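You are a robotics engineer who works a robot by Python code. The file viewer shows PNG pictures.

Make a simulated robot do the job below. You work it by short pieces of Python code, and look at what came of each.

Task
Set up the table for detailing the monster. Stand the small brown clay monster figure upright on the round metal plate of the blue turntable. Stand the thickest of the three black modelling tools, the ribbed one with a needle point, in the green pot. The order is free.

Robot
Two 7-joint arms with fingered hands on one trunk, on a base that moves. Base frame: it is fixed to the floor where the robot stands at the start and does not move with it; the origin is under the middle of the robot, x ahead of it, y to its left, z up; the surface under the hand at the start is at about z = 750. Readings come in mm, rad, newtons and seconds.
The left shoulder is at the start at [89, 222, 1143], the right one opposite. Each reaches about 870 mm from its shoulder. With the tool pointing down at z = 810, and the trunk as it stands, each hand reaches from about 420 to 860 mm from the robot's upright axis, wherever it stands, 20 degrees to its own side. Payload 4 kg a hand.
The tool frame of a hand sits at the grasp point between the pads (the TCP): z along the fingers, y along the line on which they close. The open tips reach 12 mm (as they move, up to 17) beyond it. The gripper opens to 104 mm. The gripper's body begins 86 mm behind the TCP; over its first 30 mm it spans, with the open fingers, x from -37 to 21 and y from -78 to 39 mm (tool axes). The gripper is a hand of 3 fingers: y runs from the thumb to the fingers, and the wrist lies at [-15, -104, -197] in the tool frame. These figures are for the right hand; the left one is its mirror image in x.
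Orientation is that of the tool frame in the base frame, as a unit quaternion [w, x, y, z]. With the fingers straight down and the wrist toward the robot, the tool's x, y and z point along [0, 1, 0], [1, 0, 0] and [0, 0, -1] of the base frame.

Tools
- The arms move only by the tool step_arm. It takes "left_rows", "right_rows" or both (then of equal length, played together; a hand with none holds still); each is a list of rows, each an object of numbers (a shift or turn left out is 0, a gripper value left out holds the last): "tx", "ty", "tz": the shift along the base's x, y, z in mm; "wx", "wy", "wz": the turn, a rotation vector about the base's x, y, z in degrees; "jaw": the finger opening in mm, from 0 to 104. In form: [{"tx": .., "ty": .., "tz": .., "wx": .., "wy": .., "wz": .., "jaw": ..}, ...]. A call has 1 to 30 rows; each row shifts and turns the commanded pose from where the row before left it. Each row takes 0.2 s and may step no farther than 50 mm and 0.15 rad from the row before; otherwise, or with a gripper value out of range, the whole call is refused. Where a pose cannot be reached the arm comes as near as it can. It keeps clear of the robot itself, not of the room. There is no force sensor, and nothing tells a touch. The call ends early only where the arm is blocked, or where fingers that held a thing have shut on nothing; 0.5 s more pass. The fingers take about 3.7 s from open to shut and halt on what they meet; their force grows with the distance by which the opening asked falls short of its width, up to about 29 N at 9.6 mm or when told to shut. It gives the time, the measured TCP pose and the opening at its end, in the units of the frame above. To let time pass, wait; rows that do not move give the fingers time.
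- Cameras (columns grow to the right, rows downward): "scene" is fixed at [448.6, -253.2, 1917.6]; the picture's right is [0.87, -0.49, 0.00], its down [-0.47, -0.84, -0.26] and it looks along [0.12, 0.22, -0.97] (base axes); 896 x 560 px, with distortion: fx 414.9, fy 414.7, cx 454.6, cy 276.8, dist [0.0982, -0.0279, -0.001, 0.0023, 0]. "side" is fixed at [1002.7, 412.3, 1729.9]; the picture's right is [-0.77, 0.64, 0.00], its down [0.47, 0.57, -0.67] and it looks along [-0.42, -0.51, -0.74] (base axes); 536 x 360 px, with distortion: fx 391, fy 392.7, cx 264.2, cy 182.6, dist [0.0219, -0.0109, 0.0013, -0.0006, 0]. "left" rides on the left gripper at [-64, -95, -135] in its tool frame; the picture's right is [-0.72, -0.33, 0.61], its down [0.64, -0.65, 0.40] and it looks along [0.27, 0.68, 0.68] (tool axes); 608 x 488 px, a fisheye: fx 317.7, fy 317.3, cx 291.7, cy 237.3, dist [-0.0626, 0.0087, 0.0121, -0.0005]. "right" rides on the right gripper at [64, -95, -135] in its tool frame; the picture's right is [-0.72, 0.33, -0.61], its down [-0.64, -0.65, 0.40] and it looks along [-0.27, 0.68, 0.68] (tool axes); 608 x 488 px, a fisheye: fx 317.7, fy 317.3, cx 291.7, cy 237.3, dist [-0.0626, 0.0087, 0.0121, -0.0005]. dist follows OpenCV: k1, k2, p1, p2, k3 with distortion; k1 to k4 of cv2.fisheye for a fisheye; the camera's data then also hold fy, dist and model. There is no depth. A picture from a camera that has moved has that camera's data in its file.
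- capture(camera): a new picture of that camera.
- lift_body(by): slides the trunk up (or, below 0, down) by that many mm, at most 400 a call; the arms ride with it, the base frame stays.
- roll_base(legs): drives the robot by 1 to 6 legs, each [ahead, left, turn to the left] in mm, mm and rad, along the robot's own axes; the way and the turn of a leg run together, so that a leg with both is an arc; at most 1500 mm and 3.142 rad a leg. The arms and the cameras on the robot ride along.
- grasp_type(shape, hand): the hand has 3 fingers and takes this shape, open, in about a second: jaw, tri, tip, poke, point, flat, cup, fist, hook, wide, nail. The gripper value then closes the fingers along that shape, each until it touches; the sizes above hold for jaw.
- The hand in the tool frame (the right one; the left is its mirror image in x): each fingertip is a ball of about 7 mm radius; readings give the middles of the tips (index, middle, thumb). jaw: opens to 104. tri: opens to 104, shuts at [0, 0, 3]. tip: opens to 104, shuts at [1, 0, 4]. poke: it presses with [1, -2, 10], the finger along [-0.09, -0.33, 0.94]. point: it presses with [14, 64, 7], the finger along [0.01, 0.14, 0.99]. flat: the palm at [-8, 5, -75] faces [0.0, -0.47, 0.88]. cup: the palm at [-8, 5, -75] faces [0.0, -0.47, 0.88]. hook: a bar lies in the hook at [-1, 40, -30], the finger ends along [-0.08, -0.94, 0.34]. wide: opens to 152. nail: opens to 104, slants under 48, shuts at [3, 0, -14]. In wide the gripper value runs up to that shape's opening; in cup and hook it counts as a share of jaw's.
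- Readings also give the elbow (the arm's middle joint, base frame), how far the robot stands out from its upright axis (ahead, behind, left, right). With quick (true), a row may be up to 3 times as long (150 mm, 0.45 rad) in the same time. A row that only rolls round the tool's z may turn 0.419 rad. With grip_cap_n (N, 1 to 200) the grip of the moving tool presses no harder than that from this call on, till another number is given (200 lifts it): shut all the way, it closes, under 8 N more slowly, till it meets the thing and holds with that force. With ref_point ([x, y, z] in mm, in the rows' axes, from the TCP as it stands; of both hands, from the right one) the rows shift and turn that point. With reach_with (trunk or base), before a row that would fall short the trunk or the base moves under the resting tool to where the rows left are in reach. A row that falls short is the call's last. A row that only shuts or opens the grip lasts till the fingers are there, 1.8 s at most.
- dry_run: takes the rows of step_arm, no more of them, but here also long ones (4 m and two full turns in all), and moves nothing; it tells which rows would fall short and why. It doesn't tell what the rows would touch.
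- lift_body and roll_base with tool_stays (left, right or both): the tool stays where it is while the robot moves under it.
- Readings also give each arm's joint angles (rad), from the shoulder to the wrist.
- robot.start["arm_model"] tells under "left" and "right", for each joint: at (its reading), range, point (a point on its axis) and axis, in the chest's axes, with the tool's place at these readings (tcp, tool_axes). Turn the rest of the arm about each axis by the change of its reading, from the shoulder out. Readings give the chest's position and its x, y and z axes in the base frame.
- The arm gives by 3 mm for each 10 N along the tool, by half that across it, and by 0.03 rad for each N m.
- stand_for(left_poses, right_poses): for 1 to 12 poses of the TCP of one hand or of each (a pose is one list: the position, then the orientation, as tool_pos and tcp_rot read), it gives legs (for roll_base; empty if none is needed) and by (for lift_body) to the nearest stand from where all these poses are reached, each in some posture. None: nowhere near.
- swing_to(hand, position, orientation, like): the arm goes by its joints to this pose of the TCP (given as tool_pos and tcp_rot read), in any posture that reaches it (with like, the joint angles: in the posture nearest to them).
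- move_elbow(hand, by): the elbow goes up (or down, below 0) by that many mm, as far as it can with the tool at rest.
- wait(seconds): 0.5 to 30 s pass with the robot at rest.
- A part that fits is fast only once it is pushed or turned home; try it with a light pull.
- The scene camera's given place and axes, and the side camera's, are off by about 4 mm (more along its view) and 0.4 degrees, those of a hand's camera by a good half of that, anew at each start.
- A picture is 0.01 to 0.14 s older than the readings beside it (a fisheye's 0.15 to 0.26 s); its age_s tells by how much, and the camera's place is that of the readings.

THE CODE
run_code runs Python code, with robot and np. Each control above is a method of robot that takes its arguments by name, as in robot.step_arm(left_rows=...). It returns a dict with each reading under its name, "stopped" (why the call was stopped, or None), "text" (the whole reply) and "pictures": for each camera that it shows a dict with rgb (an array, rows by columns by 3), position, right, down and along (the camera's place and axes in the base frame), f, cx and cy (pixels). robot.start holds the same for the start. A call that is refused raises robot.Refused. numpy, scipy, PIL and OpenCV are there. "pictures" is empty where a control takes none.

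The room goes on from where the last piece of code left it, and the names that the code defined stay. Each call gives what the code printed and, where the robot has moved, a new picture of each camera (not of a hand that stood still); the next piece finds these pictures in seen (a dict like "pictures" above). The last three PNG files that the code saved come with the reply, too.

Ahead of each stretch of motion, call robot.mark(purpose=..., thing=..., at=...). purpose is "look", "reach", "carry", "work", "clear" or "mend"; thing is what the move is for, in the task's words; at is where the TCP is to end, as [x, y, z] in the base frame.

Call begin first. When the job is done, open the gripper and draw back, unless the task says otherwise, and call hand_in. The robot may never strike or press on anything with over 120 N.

Request:
begin()

```text
The code runs in /workdir/runs/start0.
clock: 0.0
left_tool_pos: [550.8, 186.1, 1131.2]
left_tcp_rot: [-0.001, 0.707, 0.707, 0.0]
left_finger_gap: 103.3
left_shape: jaw
left_fingertips: [[-5.4, 58.5, 2.8], [10.7, 58.8, 3.5], [0.4, -59.1, 1.8]]
left_joint angles: [1.122, 0.876, -0.304, 1.979, 1.021, -2.014, 0.857]
left_elbow: [347.5, 406.7, 1103.8]
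right_tool_pos: [517.2, -275.7, 1134.7]
right_tcp_rot: [-0.001, 0.707, 0.707, -0.001]
right_finger_gap: 103.7
right_shape: jaw
right_fingertips: [[6.4, 57.6, 3.4], [-10.9, 59.3, 3.7], [-0.4, -59.2, 2.1]]
right_joint angles: [0.981, 1.292, -0.25, 2.054, 1.321, -1.773, 0.808]
right_elbow: [253.6, -495.9, 1145.7]
trunk travel left (down, up): [-547.0, 393.0]
robot x, y, heading: [1.4, -0.4, 0.001]
stands out: [627.0, 306.0, 487.0, 576.0]
chest position: [3.4, 0.2, 1130.0]
chest axes: [[1.0, 0.0, -0.0026], [0.0, 1.0, 0.0005], [0.0026, -0.0005, 1.0]]
at 0 s; pictures: scene, right, left, side
```

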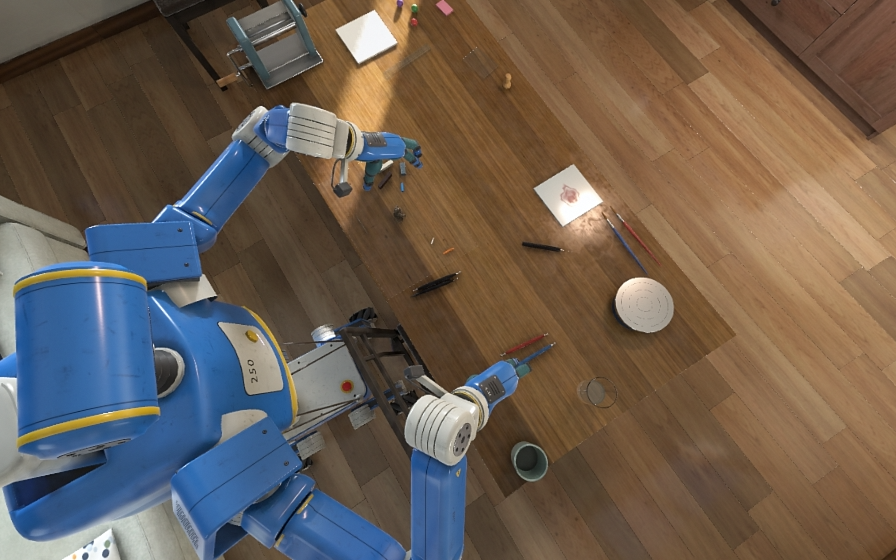

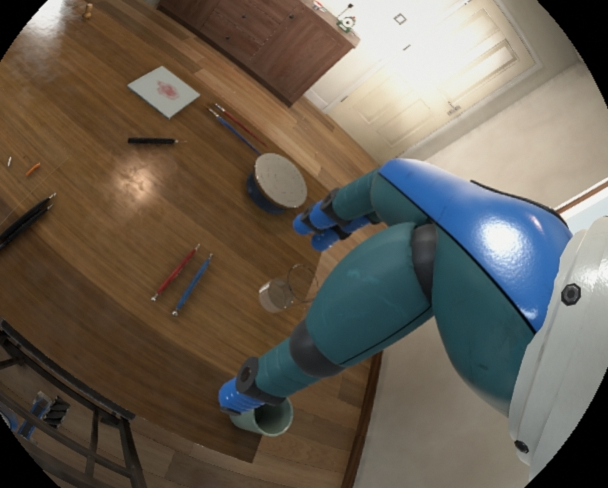

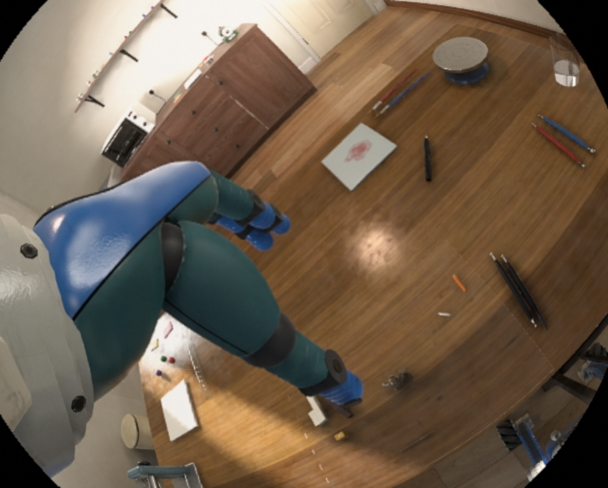

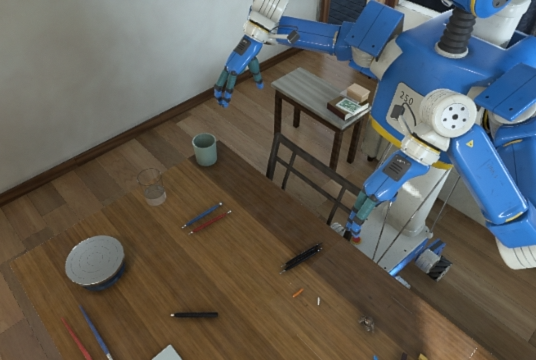

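```python
import cv2, os
from PIL import Image
P=robot.start['pictures']
for k,v in P.items():
    print(k, {a:(b if a!='rgb' else b.shape) for a,b in v.items()})
    Image.fromarray(v['rgb']).save(f'{k}_0.png')
print(robot.start.keys())
def crop(p,x0,y0,x1,y1,s,name):
    im=Image.fromarray(p['rgb']).crop((x0,y0,x1,y1)).resize((int((x1-x0)*s),int((y1-y0)*s)),Image.BICUBIC)
    im.save(name)
crop(P['scene'],340,130,500,320,6,'a.png')
crop(P['scene'],440,30,700,350,4,'b.png')
crop(P['left'],290,230,590,470,4,'c.png')
```

```text
scene {'position': array([ 448.6, -253.2, 1917.6]), 'right': array([ 0.8732, -0.4874,  0.    ]), 'down': array([-0.4711, -0.844 , -0.2564]), 'along': array([ 0.1249,  0.2239, -0.9666]), 'f': 414.9, 'cx': 454.6, 'cy': 276.8, 'fy': 414.7, 'dist': array([ 0.0982, -0.0279, -0.001 ,  0.0023,  0.    ]), 'model': 'radial', 'age_s': 0.086, 'rgb': (560, 896, 3)}
right {'position': array([ 425.1, -210.4, 1271.7]), 'right': array([ 0.3274, -0.7195,  0.6125]), 'down': array([-0.6532, -0.6406, -0.4035]), 'along': array([ 0.6828, -0.2679, -0.6798]), 'f': 317.7, 'cx': 291.7, 'cy': 237.3, 'fy': 317.3, 'dist': array([-0.0626,  0.0087,  0.0121, -0.0005]), 'model': 'fisheye', 'age_s': 0.22, 'rgb': (488, 608, 3)}
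left {'position': array([ 457.8,  122.6, 1266.6]), 'right': array([-0.3274, -0.7189, -0.6133]), 'down': array([-0.6525,  0.6414, -0.4035]), 'along': array([ 0.6835,  0.2681, -0.679 ]), 'f': 317.7, 'cx': 291.7, 'cy': 237.3, 'fy': 317.3, 'dist': array([-0.0626,  0.0087,  0.0121, -0.0005]), 'model': 'fisheye', 'age_s': 0.2, 'rgb': (488, 608, 3)}
side {'position': array([1002.7,  412.3, 1729.9]), 'right': array([-0.7716,  0.6361,  0.    ]), 'down': array([ 0.4739,  0.5748, -0.667 ]), 'along': array([-0.4243, -0.5147, -0.745 ]), 'f': 391.0, 'cx': 264.2, 'cy': 182.6, 'fy': 392.7, 'dist': array([ 0.0219, -0.0109,  0.0013, -0.0006,  0.    ]), 'model': 'radial', 'age_s': 0.085, 'rgb': (360, 536, 3)}
dict_keys(['stopped', 'text', 'clock', 'left_tool_pos', 'left_tcp_rot', 'left_finger_gap', 'left_shape', 'left_fingertips', 'left_joint angles', 'left_elbow', 'right_tool_pos', 'right_tcp_rot', 'right_finger_gap', 'right_shape', 'right_fingertips', 'right_joint angles', 'right_elbow', 'trunk travel left (down, up)', 'robot x, y, heading', 'stands out', 'chest position', 'chest axes', 'pictures', 'arm_model'])
at 0 s; pictures: a.png, b.png, c.png
```

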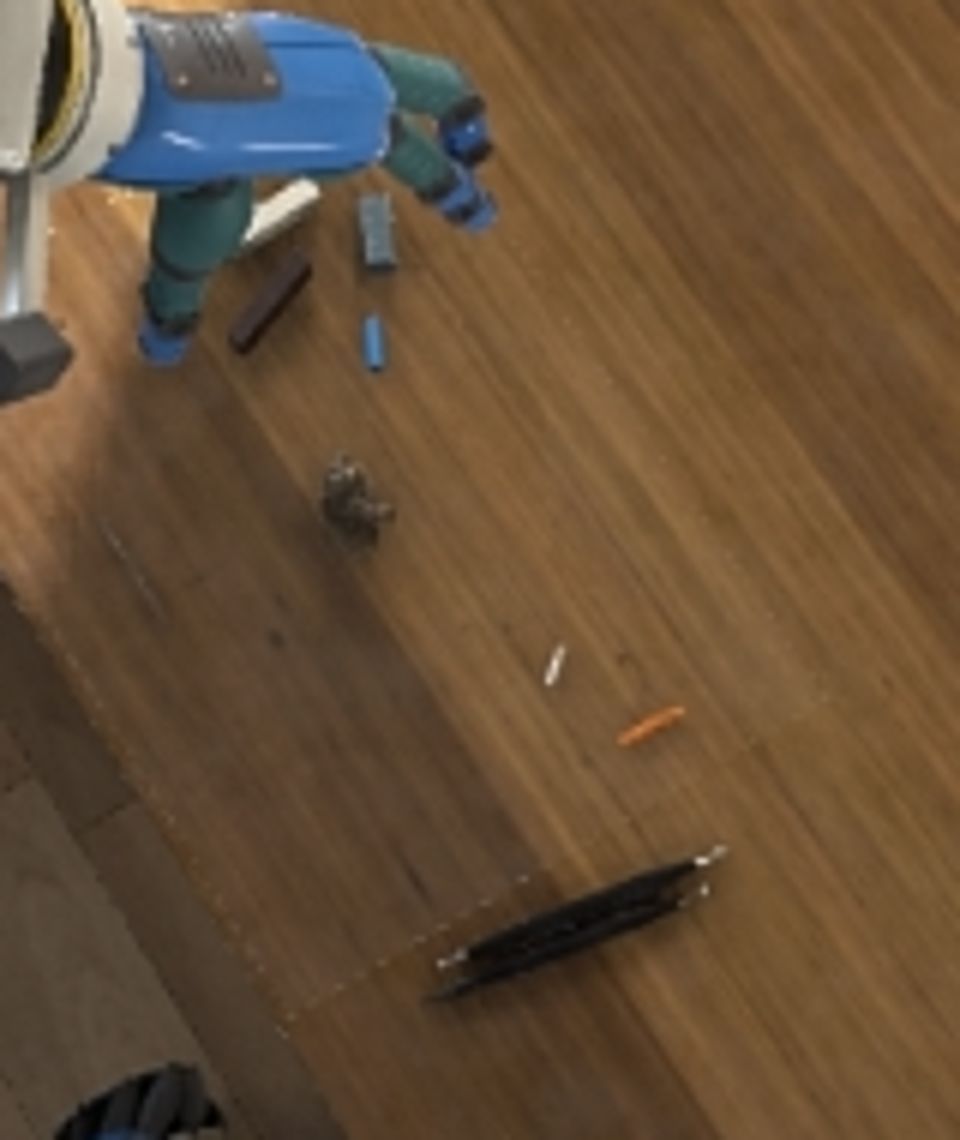

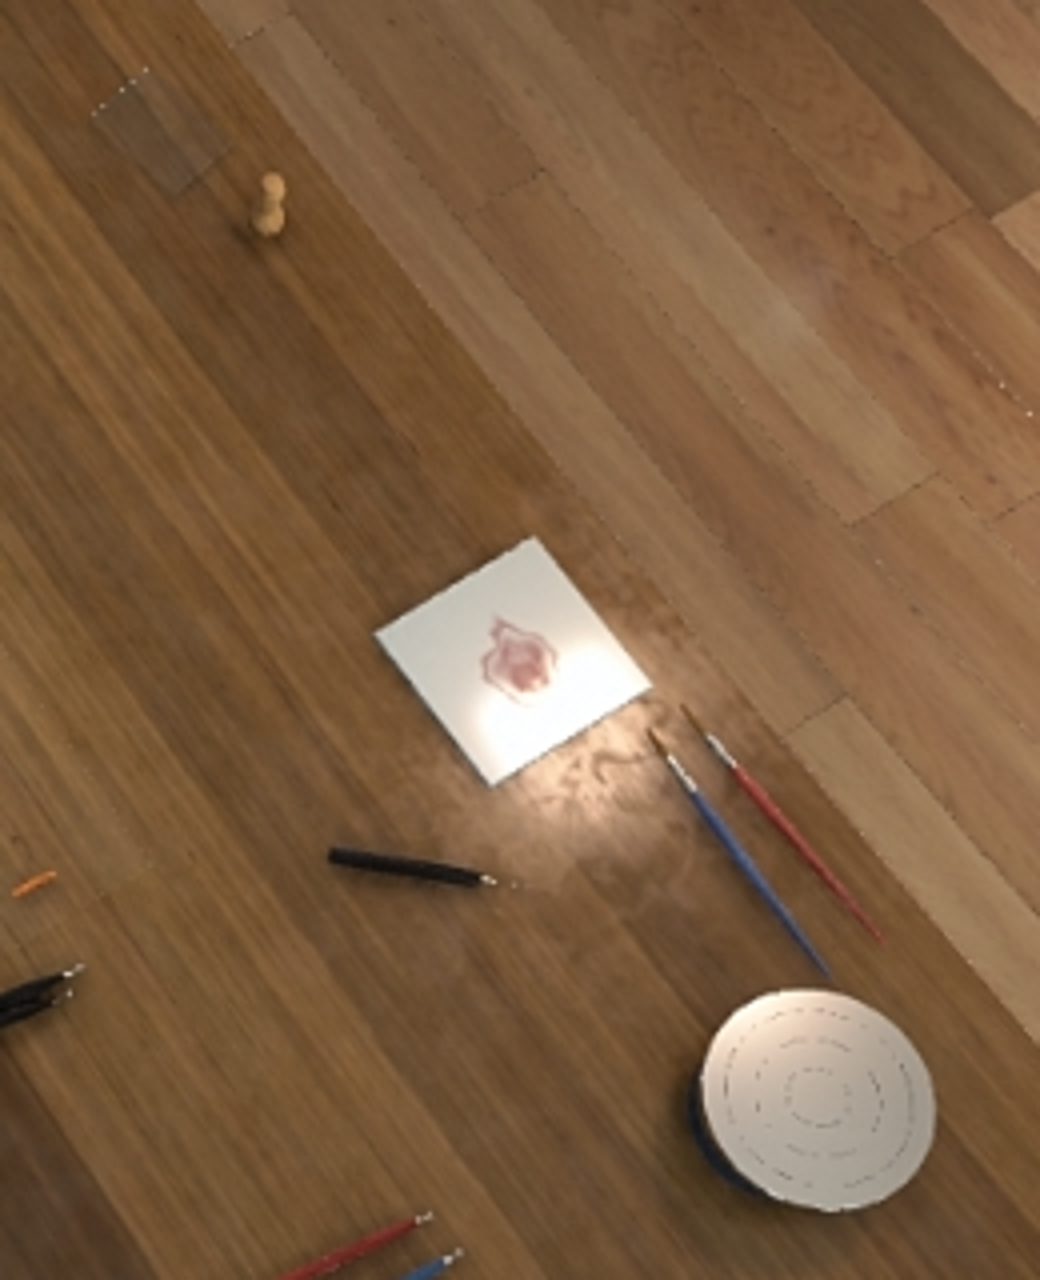

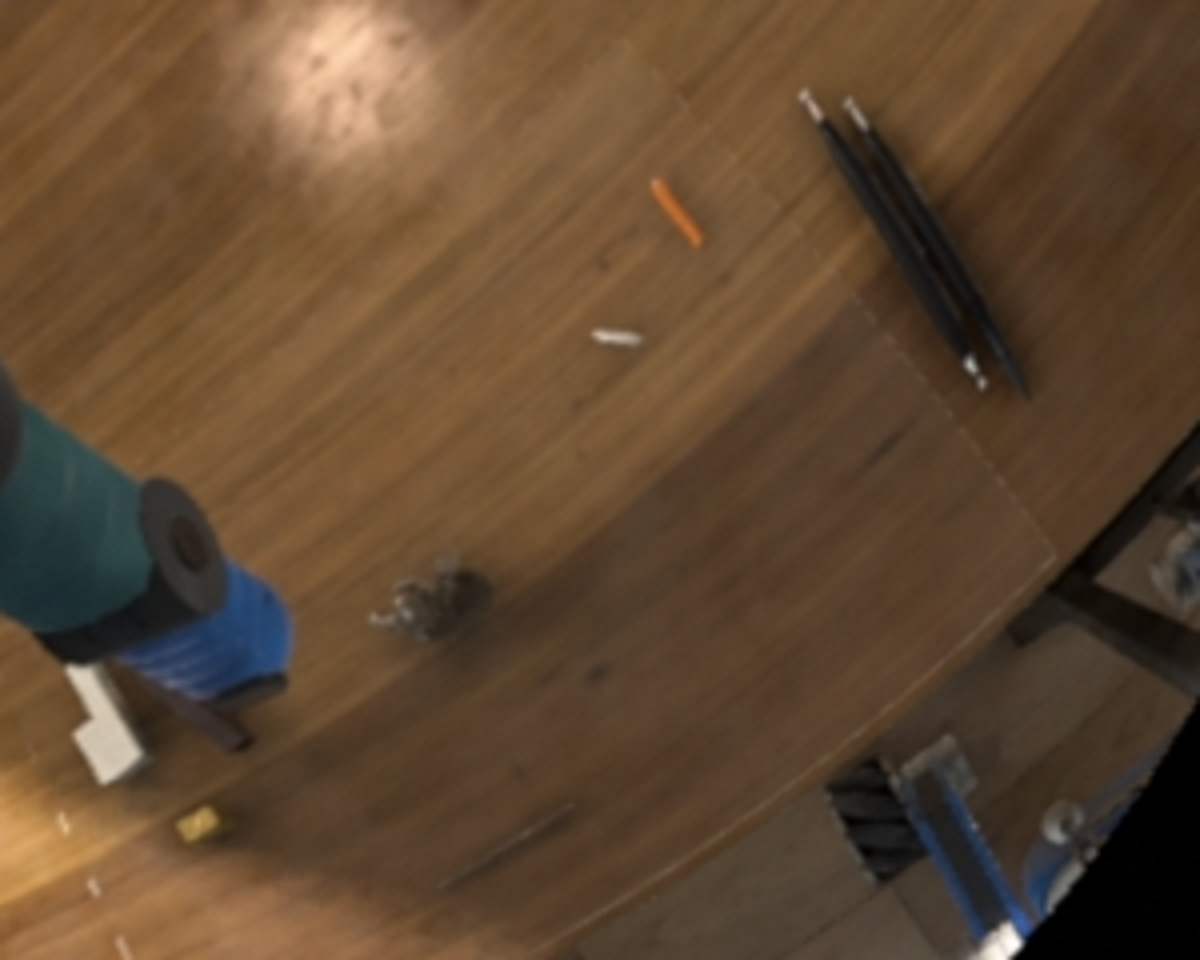

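```python
def Kmat(p): return np.array([[p['f'],0,p['cx']],[0,p['fy'],p['cy']],[0,0,1.]])
def Rcam(p): return np.array([p['right'],p['down'],p['along']]).T
def ray(p,u,v):
    pt=np.array([[[u,v]]],float)
    if p['model']=='fisheye':
        x=(u-p['cx'])/p['f']; y=(v-p['cy'])/p['fy']; td=np.hypot(x,y); k=p['dist']; t=td
        for _ in range(30):
            f=t*(1+k[0]*t**2+k[1]*t**4+k[2]*t**6+k[3]*t**8)-td
            df=1+3*k[0]*t**2+5*k[1]*t**4+7*k[2]*t**6+9*k[3]*t**8
            t-=f/df
        d=np.array([np.sin(t)*x/max(td,1e-9),np.sin(t)*y/max(td,1e-9),np.cos(t)])
    else:
        n=cv2.undistortPointsIter(pt,Kmat(p),np.array(p['dist']),None,None,(3,100,1e-9))[0,0]
        d=np.array([n[0],n[1],1.])
    d=Rcam(p)@d
    return np.array(p['position'],float), d/np.linalg.norm(d)
def proj(p,X):
    X=np.atleast_2d(np.array(X,float)); c=(X-p['position'])@Rcam(p)
    if p['model']=='fisheye':
        r=np.hypot(c[:,0],c[:,1]); t=np.arctan2(r,c[:,2]); k=p['dist']
        td=t*(1+k[0]*t**2+k[1]*t**4+k[2]*t**6+k[3]*t**8)
        o=np.stack([p['cx']+p['f']*td*c[:,0]/r,p['cy']+p['fy']*td*c[:,1]/r],1)
    else:
        o=cv2.projectPoints(c.reshape(-1,1,3),np.zeros(3),np.zeros(3),Kmat(p),np.array(p['dist']))[0][:,0]
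    return o if len(o)>1 else o[0]
def onz(p,u,v,z):
    o,d=ray(p,u,v); return o+d*(z-o[2])/d[2]
def tri(obs):
    A=np.zeros((3,3));b=np.zeros(3);rs=[]
    for p,u,v in obs:
        o,d=ray(p,u,v);M=np.eye(3)-np.outer(d,d);A+=M;b+=M@o;rs.append((o,M))
    X=np.linalg.solve(A,b)
    return X,[round(float(np.linalg.norm(M@(X-o))),1) for o,M in rs]
np.set_printoptions(precision=1,suppress=True)
from PIL import ImageDraw
def zoom(p,cu,cv_,half,s,gain=1.0,pts=None,grid=True,gamma=1.0):
    x0,y0=int(round(cu-half)),int(round(cv_-half))
    a=np.clip(255*(p['rgb']/255.)**gamma*gain,0,255).astype(np.uint8)
    im=Image.fromarray(a).crop((x0,y0,x0+2*half,y0+2*half)).resize((2*half*s,2*half*s),Image.BICUBIC)
    d=ImageDraw.Draw(im)
    st=5 if half<=20 else (10 if half<=60 else 20)
    if grid:
        for x in range(x0,x0+2*half):
            if x%st==0:
                X=(x-x0+.5)*s; d.line([X,0,X,6],fill='yellow'); d.text((X-8,7),str(x),fill='yellow')
        for y in range(y0,y0+2*half):
            if y%st==0:
                Y=(y-y0+.5)*s; d.line([0,Y,6,Y],fill='yellow'); d.text((8,Y-5),str(y),fill='yellow')
    if pts is not None:
        for q in np.atleast_2d(pts):
            X=(q[0]-x0+.5)*s;Y=(q[1]-y0+.5)*s
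            d.ellipse([X-1.5,Y-1.5,X+1.5,Y+1.5],fill='red')
    return im
def sheet(ims,name,cols=None):
    cols=cols or len(ims); w=max(i.width for i in ims);h=max(i.height for i in ims)
    rows=(len(ims)+cols-1)//cols
    S=Image.new('RGB',(w*cols,h*rows))
    for n,i in enumerate(ims): S.paste(i,((n%cols)*w,(n//cols)*h))
    S.save(name)
sheet([zoom(P['scene'],399,213,16,16,1.6),zoom(P['side'],367,324,16,16,1.8),zoom(P['left'],397,381,16,16,1.8),
       zoom(P['scene'],507,81,16,16,1.4),zoom(P['right'],88,16,16,16,1.5)],'a.png',3)
print(tri([(P['scene'],399,213),(P['side'],367,324),(P['left'],397,381)]))
print('orange',tri([(P['scene'],448.3,250.5),(P['side'],297.5,293),(P['left'],459,283),(P['right'],33,170)]))
print('white',tri([(P['scene'],432,240.5),(P['side'],318.5,301.5),(P['left'],444,314),(P['right'],9.5,162)]))
print('tan',onz(P['scene'],507,85,750))
```

```text
(array([552.8, 270.8, 759.4]), [4.0, 1.3, 4.3])
orange (array([627.9,  97.1, 755.3]), [6.4, 2.2, 4.4, 1.5])
white (array([601.5, 148.6, 754.4]), [7.1, 2.8, 5.5, 1.7])
tan [1060.2  496.   750. ]
at 0 s; pictures: a.png
```

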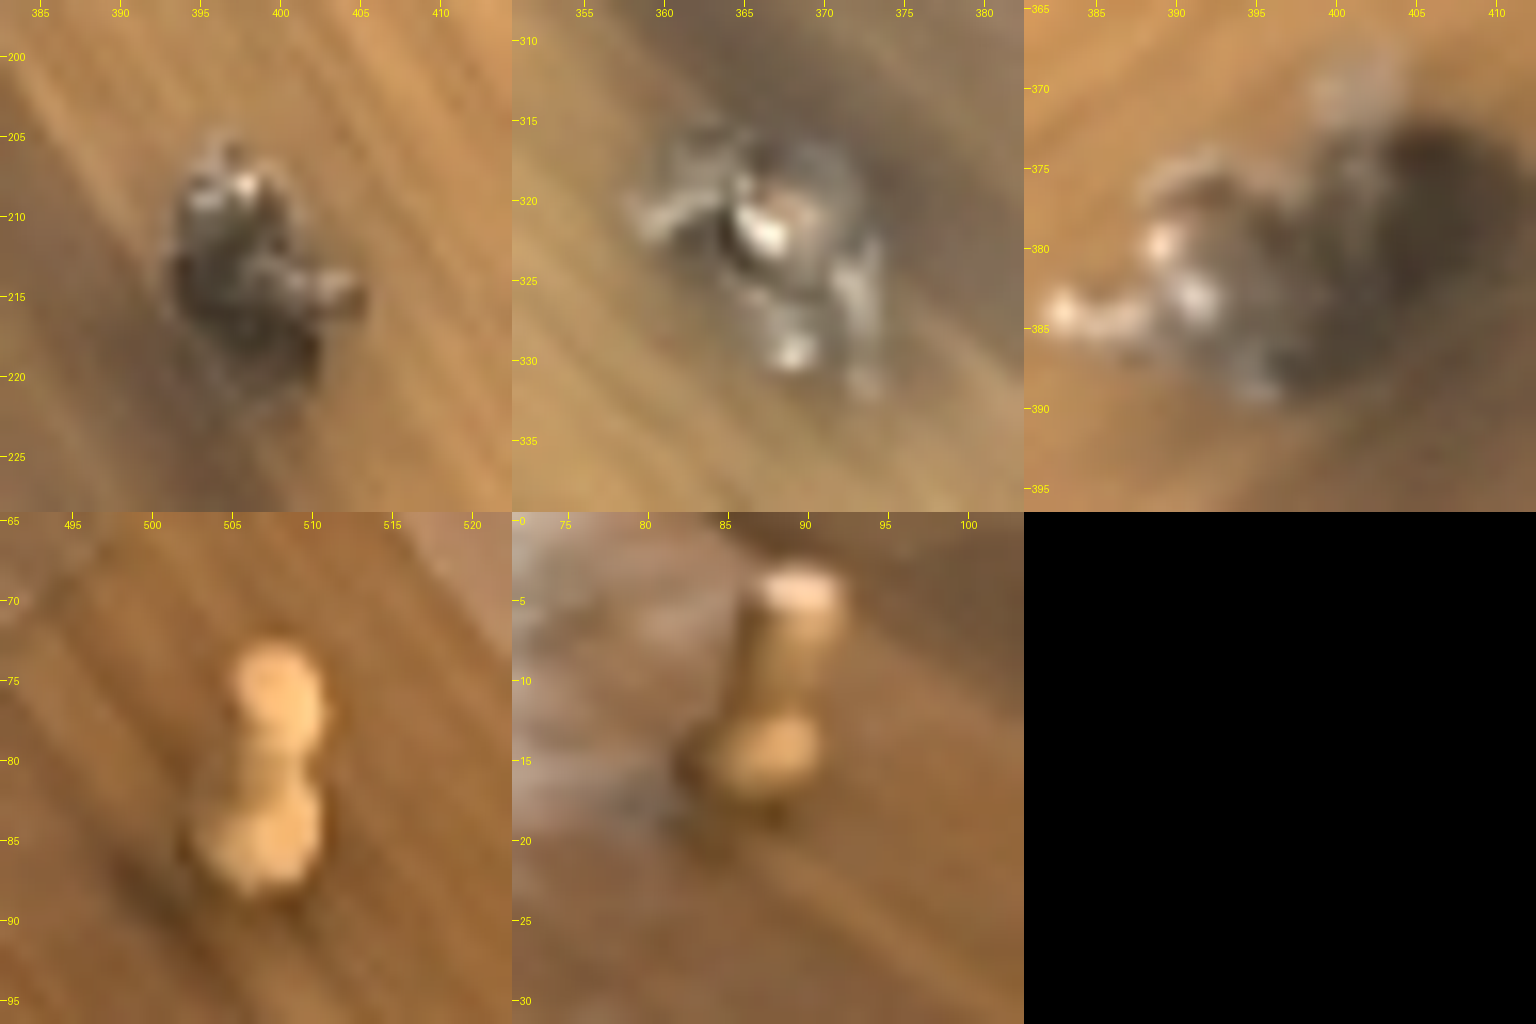

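```python
sheet([zoom(P['scene'],545,247,32,8,1.4),zoom(P['side'],194,315,32,8,1.6),zoom(P['left'],428,158,32,8,1.6),zoom(P['right'],157,141,32,8,1.6)],'a.png',2)
sheet([zoom(P['scene'],644,305,40,7,1.1),zoom(P['side'],95,262,40,7,1.4),zoom(P['left'],461,60,40,7,1.4),zoom(P['right'],278,183,40,7,1.4)],'b.png',2)
sheet([zoom(P['scene'],529,461,32,8,1.4),zoom(P['side'],205,149,32,8,1.6),zoom(P['right'],264,412,32,8,1.6)],'c.png',2)
```

```text
at 0 s; pictures: a.png, b.png, c.png
```

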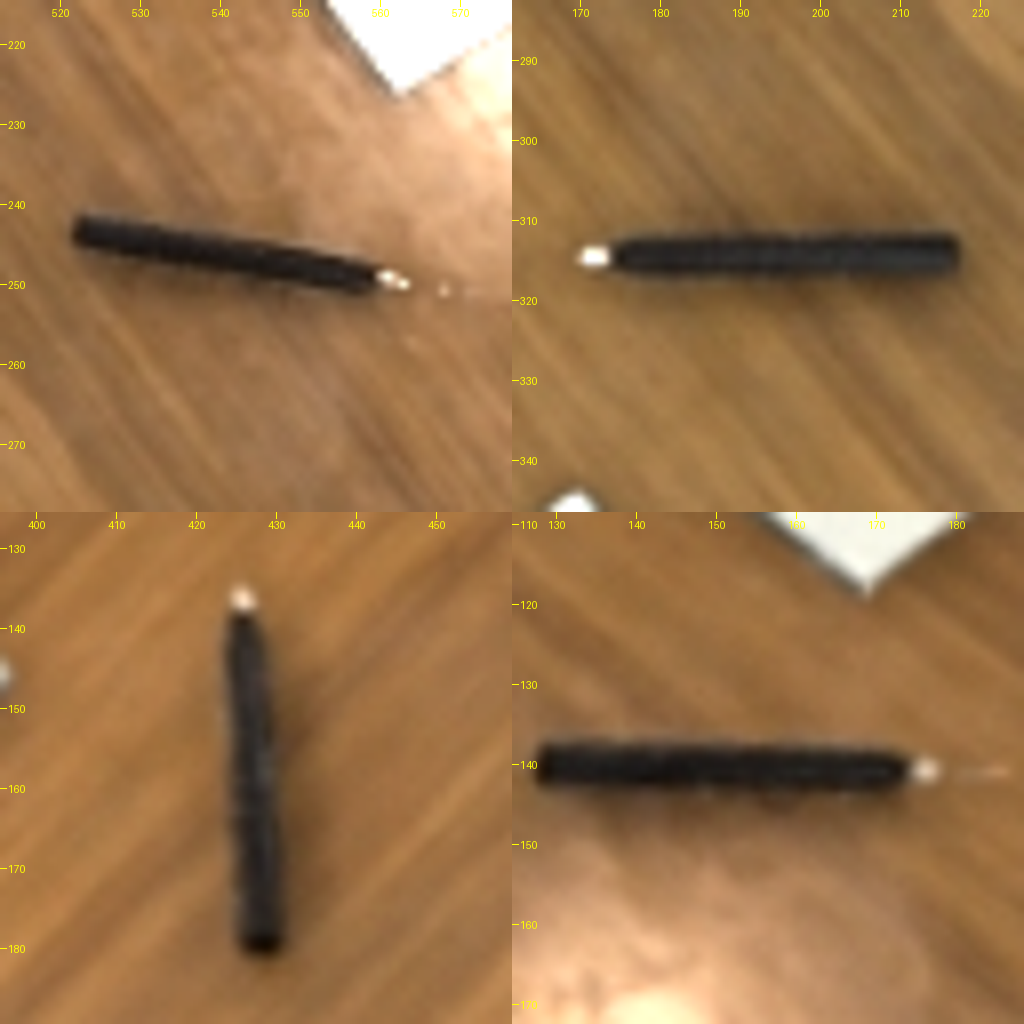

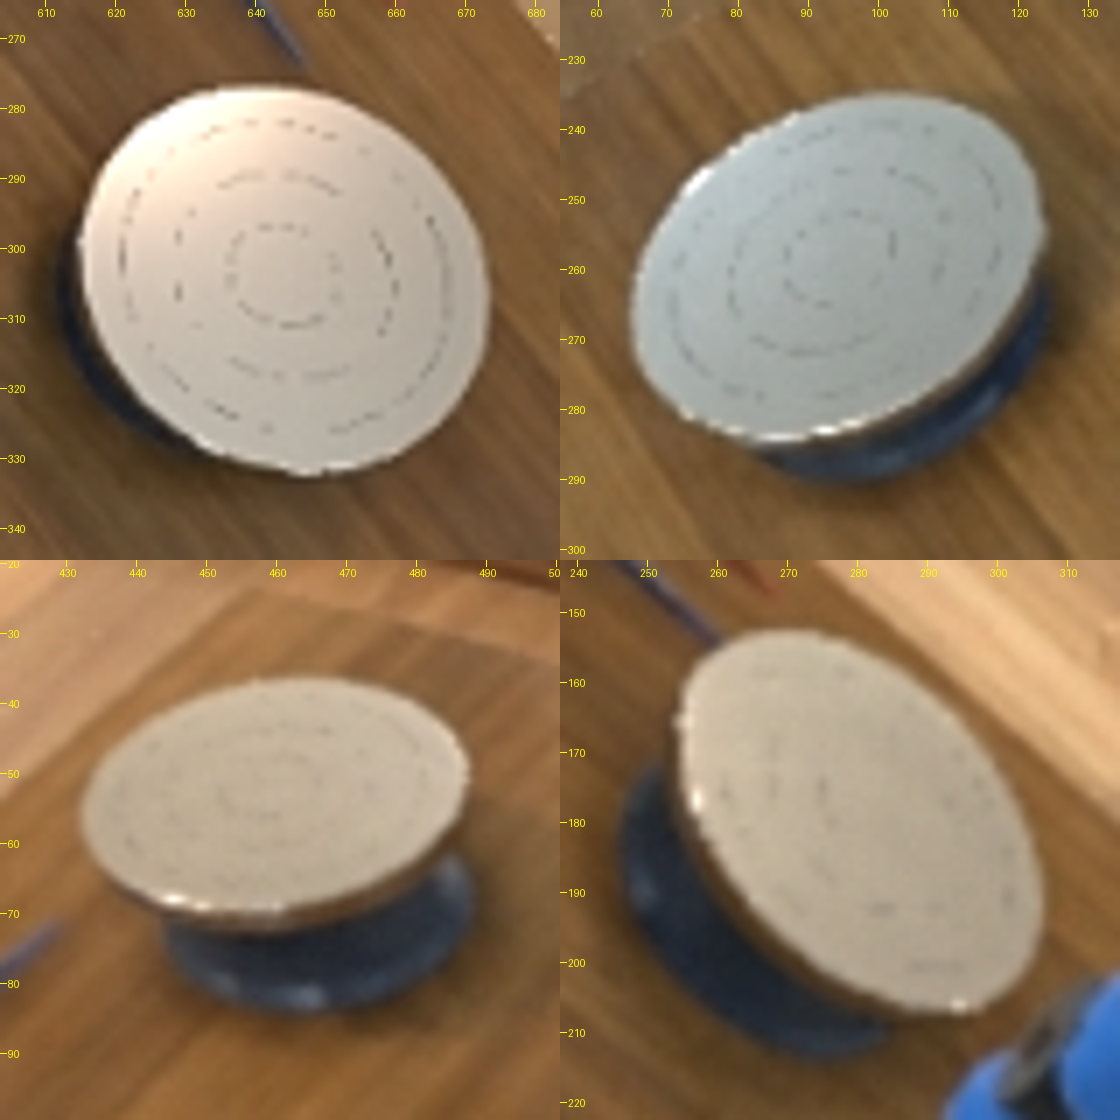

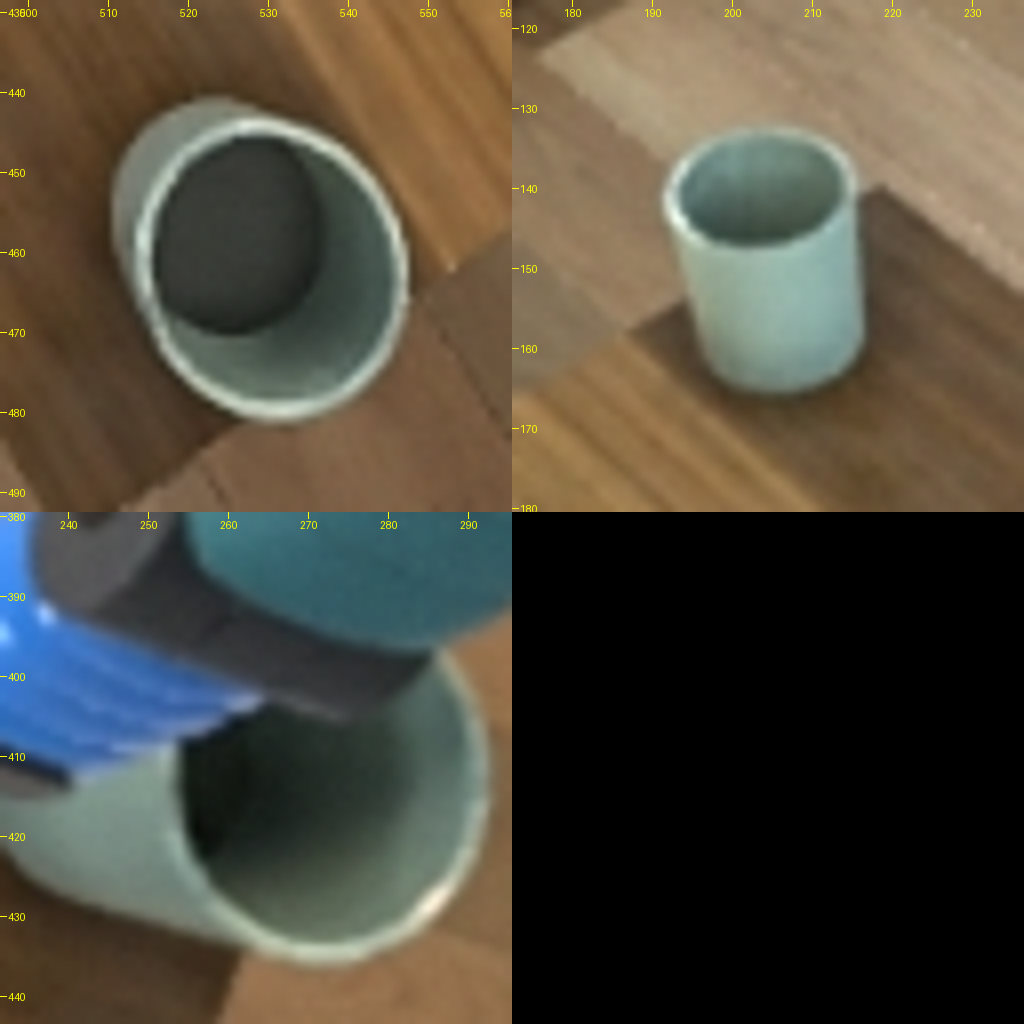

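```python
sheet([zoom(P['scene'],528,348,40,7,1.4),zoom(P['side'],207,218,40,7,1.6),zoom(P['left'],564,140,40,7,1.6),zoom(P['right'],182,280,40,7,1.6)],'a.png',2)
sheet([zoom(P['scene'],568,196,40,7,1.),zoom(P['side'],165,340,40,7,1.2),zoom(P['left'],359,157,40,7,1.2),zoom(P['right'],164,92,40,7,1.2)],'b.png',2)
sheet([zoom(P['scene'],437,267,44,6,1.4),zoom(P['side'],303,275,44,6,1.6),zoom(P['left'],493,292,60,5,1.6),zoom(P['right'],40,190,44,6,1.6)],'c.png',2)
```

```text
at 0 s; pictures: a.png, b.png, c.png
```

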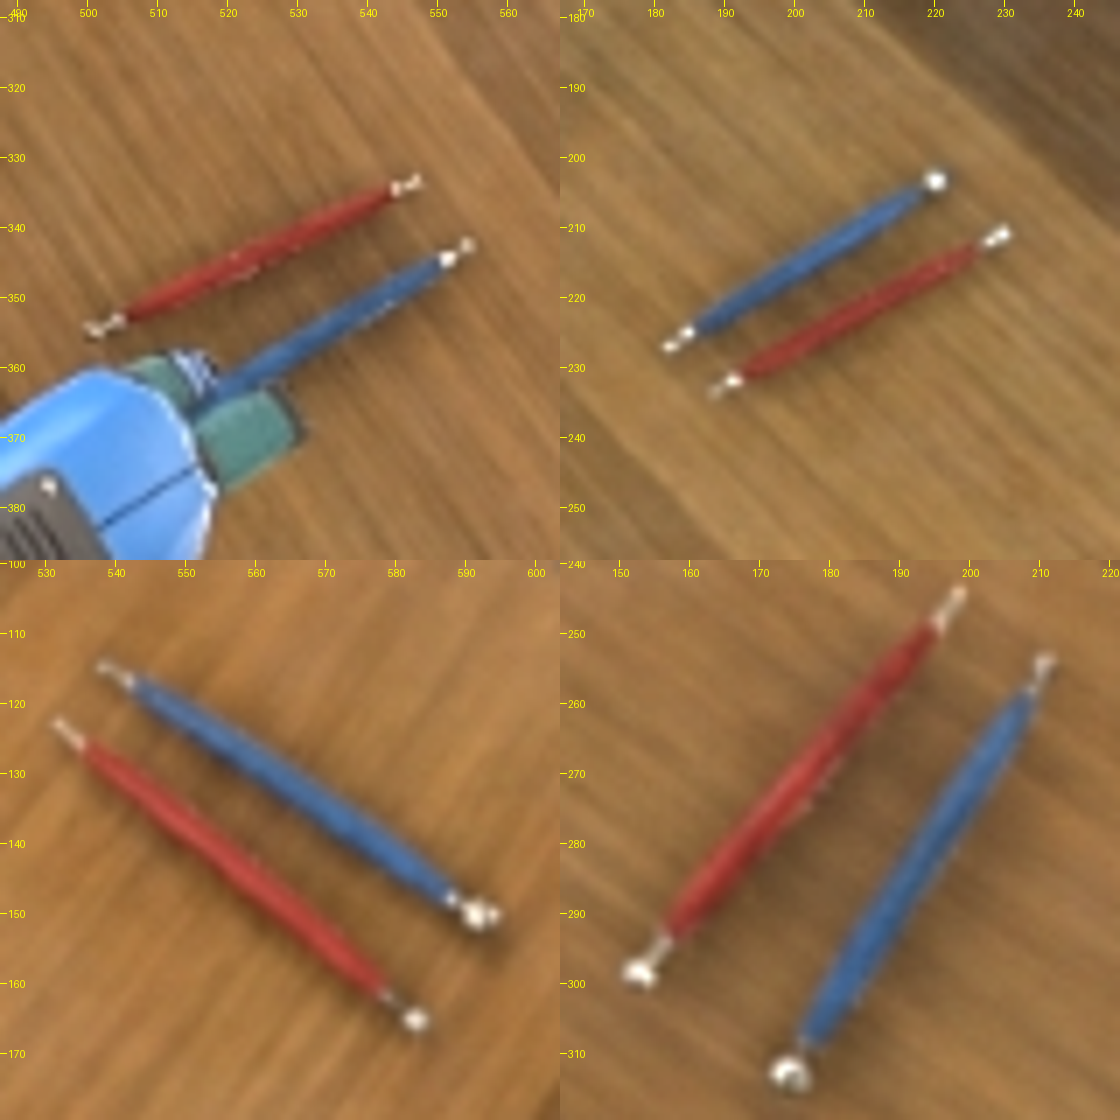

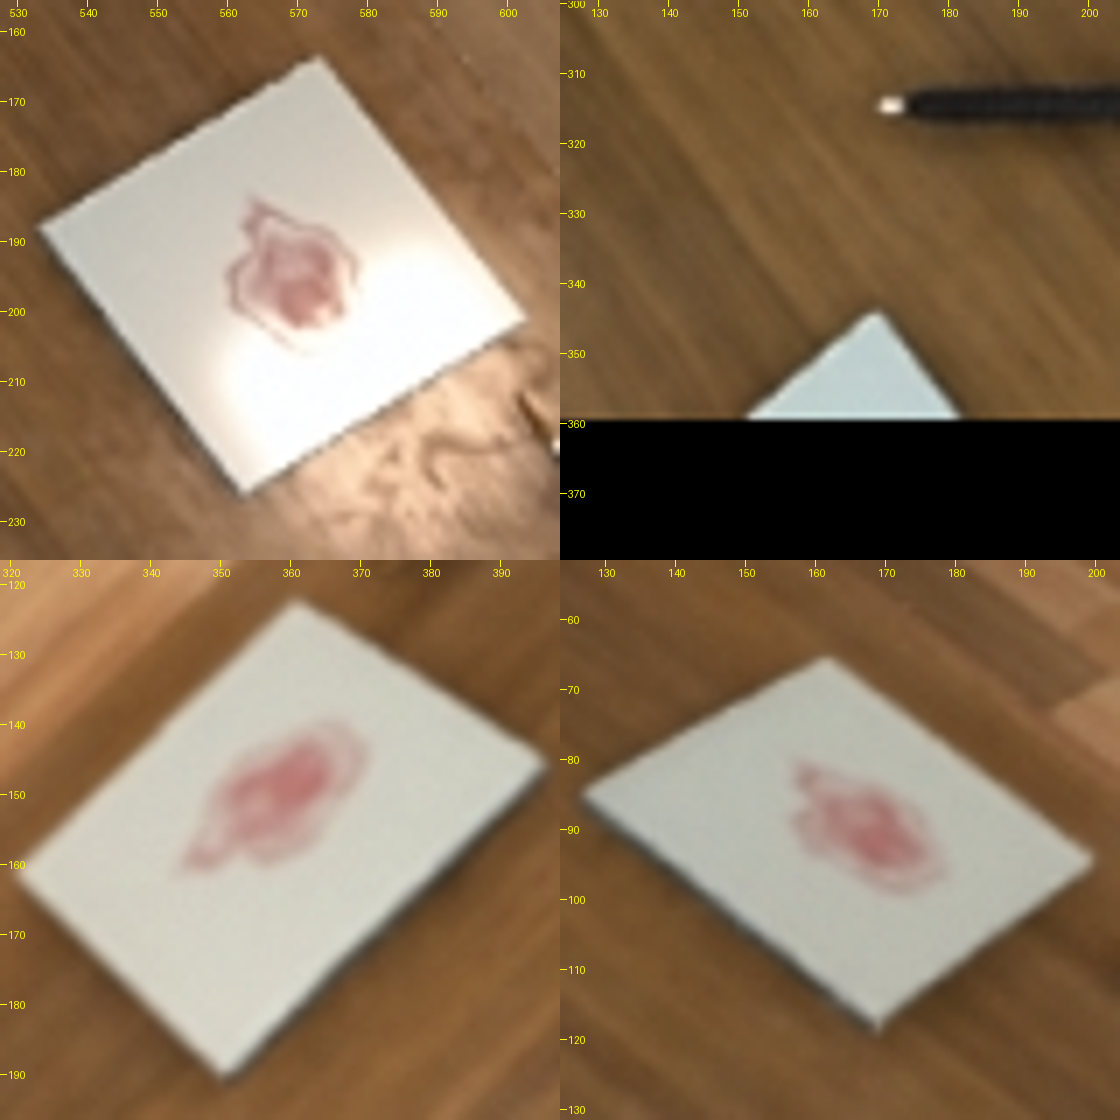

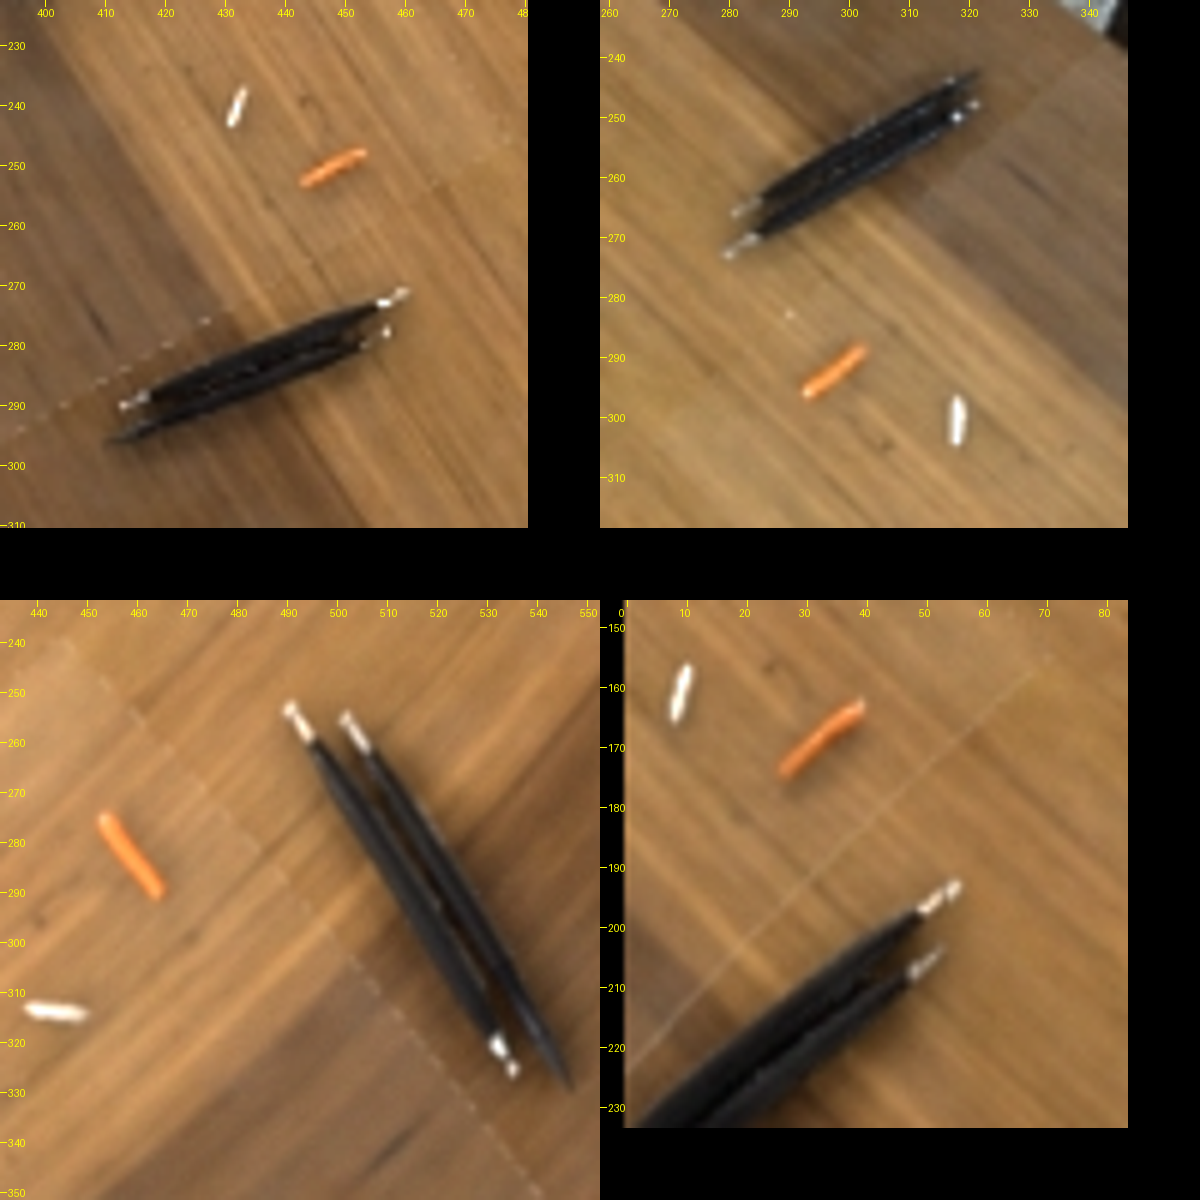

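```python
from scipy.spatial.transform import Rotation as Rot
from scipy.optimize import least_squares
def q2R(q): return Rot.from_quat([q[1],q[2],q[3],q[0]]).as_matrix()
def R2q(R):
    q=Rot.from_matrix(R).as_quat(); return [float(q[3]),float(q[0]),float(q[1]),float(q[2])]
# pictures: id -> (camera name, picture)
PICS={'s0':('scene',P['scene']),'d0':('side',P['side']),'l0':('left',P['left']),'r0':('right',P['right'])}
OBS={
 'white':{'s0':(431.9,240.4),'d0':(318,300.5),'l0':(443.6,313.8),'r0':(9,160.9)},
 'orange':{'s0':(448,250.4),'d0':(297.4,292.3),'l0':(458.6,282.6),'r0':(32.5,168.5)},
 'blk1a':{'s0':(459.4,271.2),'d0':(279.7,272.8),'l0':(490.3,253.2),'r0':(54.6,193.3)},
 'blk1b':{'s0':(413,290),'d0':(320.8,248),'l0':(535,325.3)},
 'redfar':{'s0':(546.8,333.4),'d0':(188.6,233.4),'l0':(531.8,123),'r0':(198.4,244.3)},
 'rednear':{'s0':(501,354.6),'d0':(229.7,210.9),'l0':(582.8,165.2),'r0':(152.7,298.5)},
 'bluefar':{'s0':(554.1,342.5),'d0':(182.2,226.9),'l0':(538.3,114.7),'r0':(210.7,254)},
 'bluenear':{'d0':(220.2,203.3),'l0':(592,150.2),'r0':(174.2,312.8)},
 'tileA':{'s0':(562.4,226.3),'d0':(169.7,343.5),'l0':(396.7,145.5),'r0':(168.8,118.3)},
 'tileB':{'s0':(532.8,188),'l0':(350.5,190.6),'r0':(126.4,85)},
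 'tileC':{'s0':(573,163.4),'l0':(320.4,161.5),'r0':(161.6,65)},
 'tileD':{'s0':(602.8,201),'l0':(360.7,121.8),'r0':(200,94.3)},
 'butt':{'s0':(521.7,243.2),'d0':(217.4,314.2),'l0':(428,179.5),'r0':(127.6,140)},
 'neck':{'s0':(559.6,249.2),'d0':(174,314.5),'l0':(425.9,138),'r0':(174.2,140.7)},
 'plate':{'s0':(644,303.9),'d0':(94.5,258.4),'l0':(459.6,52.3),'r0':(280.5,179)},
 'potrim':{'s0':(530.4,462),'d0':(203.6,140),'r0':(272,413.3)},
}
def corr(p,c):
    # c: 6 numbers in the camera's own axes (mm, deg)
    R=Rcam(p); R2=R@Rot.from_rotvec(np.radians(c[3:])).as_matrix()
    q=dict(p); q['position']=np.array(p['position'])+R@c[:3]; q['right'],q['down'],q['along']=R2.T
    return q
cams=['scene','side','left','right']
def bundle(OBS,extra=None,verbose=True):
    names=list(OBS)
    X0=np.array([tri([(PICS[k][1],*uv) for k,uv in OBS[n].items()])[0] for n in names])
    def res(x):
        C={c:x[6*i:6*i+6] for i,c in enumerate(cams)}; X=x[24:].reshape(-1,3)
        pc={k:corr(p,C[c]) for k,(c,p) in PICS.items()}
        r=[]
        for n,Xi in zip(names,X):
            for k,uv in OBS[n].items(): r+=list((proj(pc[k],Xi)-uv)/0.45)
        for c in cams:
            s=np.array([3,3,5,.3,.3,.3])*(1 if c in('scene','side') else .6)
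            r+=list(C[c]/s)
        if extra: r+=list(extra(dict(zip(names,X)),pc))
        return np.array(r)
    s=least_squares(res,np.r_[np.zeros(24),X0.ravel()],loss='soft_l1',f_scale=2)
    C={c:s.x[6*i:6*i+6] for i,c in enumerate(cams)}; X=dict(zip(names,s.x[24:].reshape(-1,3)))
    sd=np.sqrt(np.diag(np.linalg.inv(s.jac.T@s.jac)))[24:].reshape(-1,3)
    if verbose:
        for c in cams: print(c,np.round(C[c],2).tolist())
        for n,e in zip(names,sd):
            print(n,X[n],'sd',e,[round(float(np.linalg.norm(proj(corr(PICS[k][1],C[PICS[k][0]]),X[n])-uv)),1) for k,uv in OBS[n].items()])
    return C,X
def extra(X,pc):
    t=[X[k][2] for k in('tileA','tileB','tileC','tileD')]
    u=[X[k][2] for k in('redfar','rednear','bluefar','bluenear','blk1a','blk1b','butt','neck')]
    return list((np.array(t)-np.mean(t))/.3)+list((np.array(u)-np.mean(u))/.8)
CAL,X=bundle(OBS,extra)
```

```text
scene [1.09, -0.13, 1.46, 0.23, 0.28, -0.3]
side [-1.38, -1.43, -0.55, 0.12, -0.06, -0.14]
left [-0.26, 1.05, -2.6, -0.08, 0.18, -0.08]
right [-0.18, -0.22, 2.31, -0.24, 0.02, 0.04]
white [602.3 146.  760.1] sd [2.2 1.9 3.7] [0.2, 0.0, 0.1, 0.1]
orange [628.5  95.4 760.8] sd [2.2 1.8 3.7] [0.1, 0.2, 0.1, 0.1]
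blk1a [628.   21.9 762.6] sd [2.2 1.7 3.7] [0.7, 0.3, 0.2, 0.4]
blk1b [483.7  37.6 762.8] sd [2.1 1.7 3.7] [0.3, 0.2, 0.2]
redfar [ 752.7 -248.9  762.8] sd [2.7 2.2 3.7] [0.7, 0.3, 0.2, 0.6]
rednear [ 610.  -238.7  762.7] sd [2.2 2.  3.7] [0.3, 0.3, 0.3, 0.3]
bluefar [ 755.  -279.5  762.7] sd [2.7 2.2 3.7] [0.1, 0.3, 0.3, 0.1]
bluenear [ 613.9 -283.   762.6] sd [2.3 2.2 3.7] [0.2, 0.1, 0.2]
tileA [958.9  -3.5 762.2] sd [3.3 2.  3.9] [0.5, 0.2, 0.3, 0.2]
tileB [948.7 145.7 762.1] sd [3.4 2.2 3.9] [0.2, 0.2, 0.1]
tileC [1098.   156.3  762.2] sd [4.1 2.4 3.9] [0.3, 0.2, 0.2]
tileD [1107.9    7.   762.2] sd [4.1 2.2 3.9] [0.3, 0.4, 0.2]
butt [828.3   9.8 763.1] sd [2.8 1.8 3.7] [0.1, 0.2, 0.5, 0.3]
neck [914.4 -59.9 763.3] sd [3.1 1.9 3.7] [0.1, 0.3, 0.4, 0.2]
plate [1003.1 -304.   813. ] sd [3.6 2.5 3.7] [0.5, 0.3, 0.1, 0.7]
potrim [ 532.  -484.4  842.1] sd [2.3 3.1 4.2] [0.3, 0.4, 0.3]
at 0 s; pictures: none, as the robot has not moved
```

```python
sheet([zoom(P['scene'],370,390,120,5,1.6,gamma=.8)],'a.png')
sheet([zoom(P['side'],340,180,130,5,1.6,gamma=.8)],'b.png')
import json
am=robot.start['arm_model']
print(am)
```

```text
{'left': {'at': [1.12294, 0.87633, -0.30281, 1.97885, 1.02032, -2.01359, 0.85626], 'range': [[-1.15192, 2.96706], [-0.40143, 2.56563], [-2.56563, 2.56563], [0.03491, 2.51327], [-2.86234, 2.86234], [-2.00713, 2.00713], [-3.00197, 3.00197]], 'point': [[67.1, 155.5, 1.0], [85.7, 222.1, 12.2], [158.3, 282.4, -5.5], [344.4, 408.8, -26.3], [393.6, 350.6, 48.4], [439.8, 202.1, 200.6], [473.1, 202.1, 156.8]], 'axis': [[0.0008, -0.9555, -0.2951], [0.4309, -0.266, 0.8623], [-0.7562, -0.6279, 0.1842], [0.3415, -0.6189, -0.7074], [-0.2122, 0.6824, -0.6995], [-0.6017, -0.6552, -0.4567], [-0.6049, 0.0004, 0.7963]], 'slides': [False, False, False, False, False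, False, False], 'tcp': [545.0, 186.9, 3.8], 'tool_axes': [[0.0003, 1.0, -0.0003], [1.0, -0.0003, 0.0038], [0.0038, -0.0003, -1.0]]}, 'right': {'at': [0.9814, 1.29242, -0.24993, 2.05408, 1.32069, -1.77343, 0.80826], 'range': [[-1.15192, 2.96706], [-0.40143, 2.56563], [-2.56563, 2.56563], [0.03491, 2.51327], [-2.86234, 2.86234], [-2.00713, 2.00713], [-3.00197, 3.00197]], 'point': [[67.1, -154.5, 1.1], [84.3, -221.7, 10.0], [127.9, -307.2, 6.0], [251.0, -496.5, 15.4], [315.6, -442.9, 81.2], [406.3, -288.6, 205.1], [439.6, -288.6, 161.3]], 'axis': [[-0.0008, -0.9552, 0.296], [-0.5539, -0.246, -0.7954], [0.4546, -0.8898, -0.0413], [-0.5389, -0.3117, 0.7826], [0.4167, 0.7088, 0.5692], [0.5759, -0.6903, 0.438], [0.6051, -0.0003, -0.7961]], 'slides': [False, False, False, False, False, False, False], 'tcp': [511.5, -273.6, 8.3], 'tool_axes': [[-0.0003, 1.0, -0.0006], [1.0, 0.0004, 0.0041], [0.0041, -0.0006, -1.0]]}}
at 0 s; pictures: a.png, b.png
```

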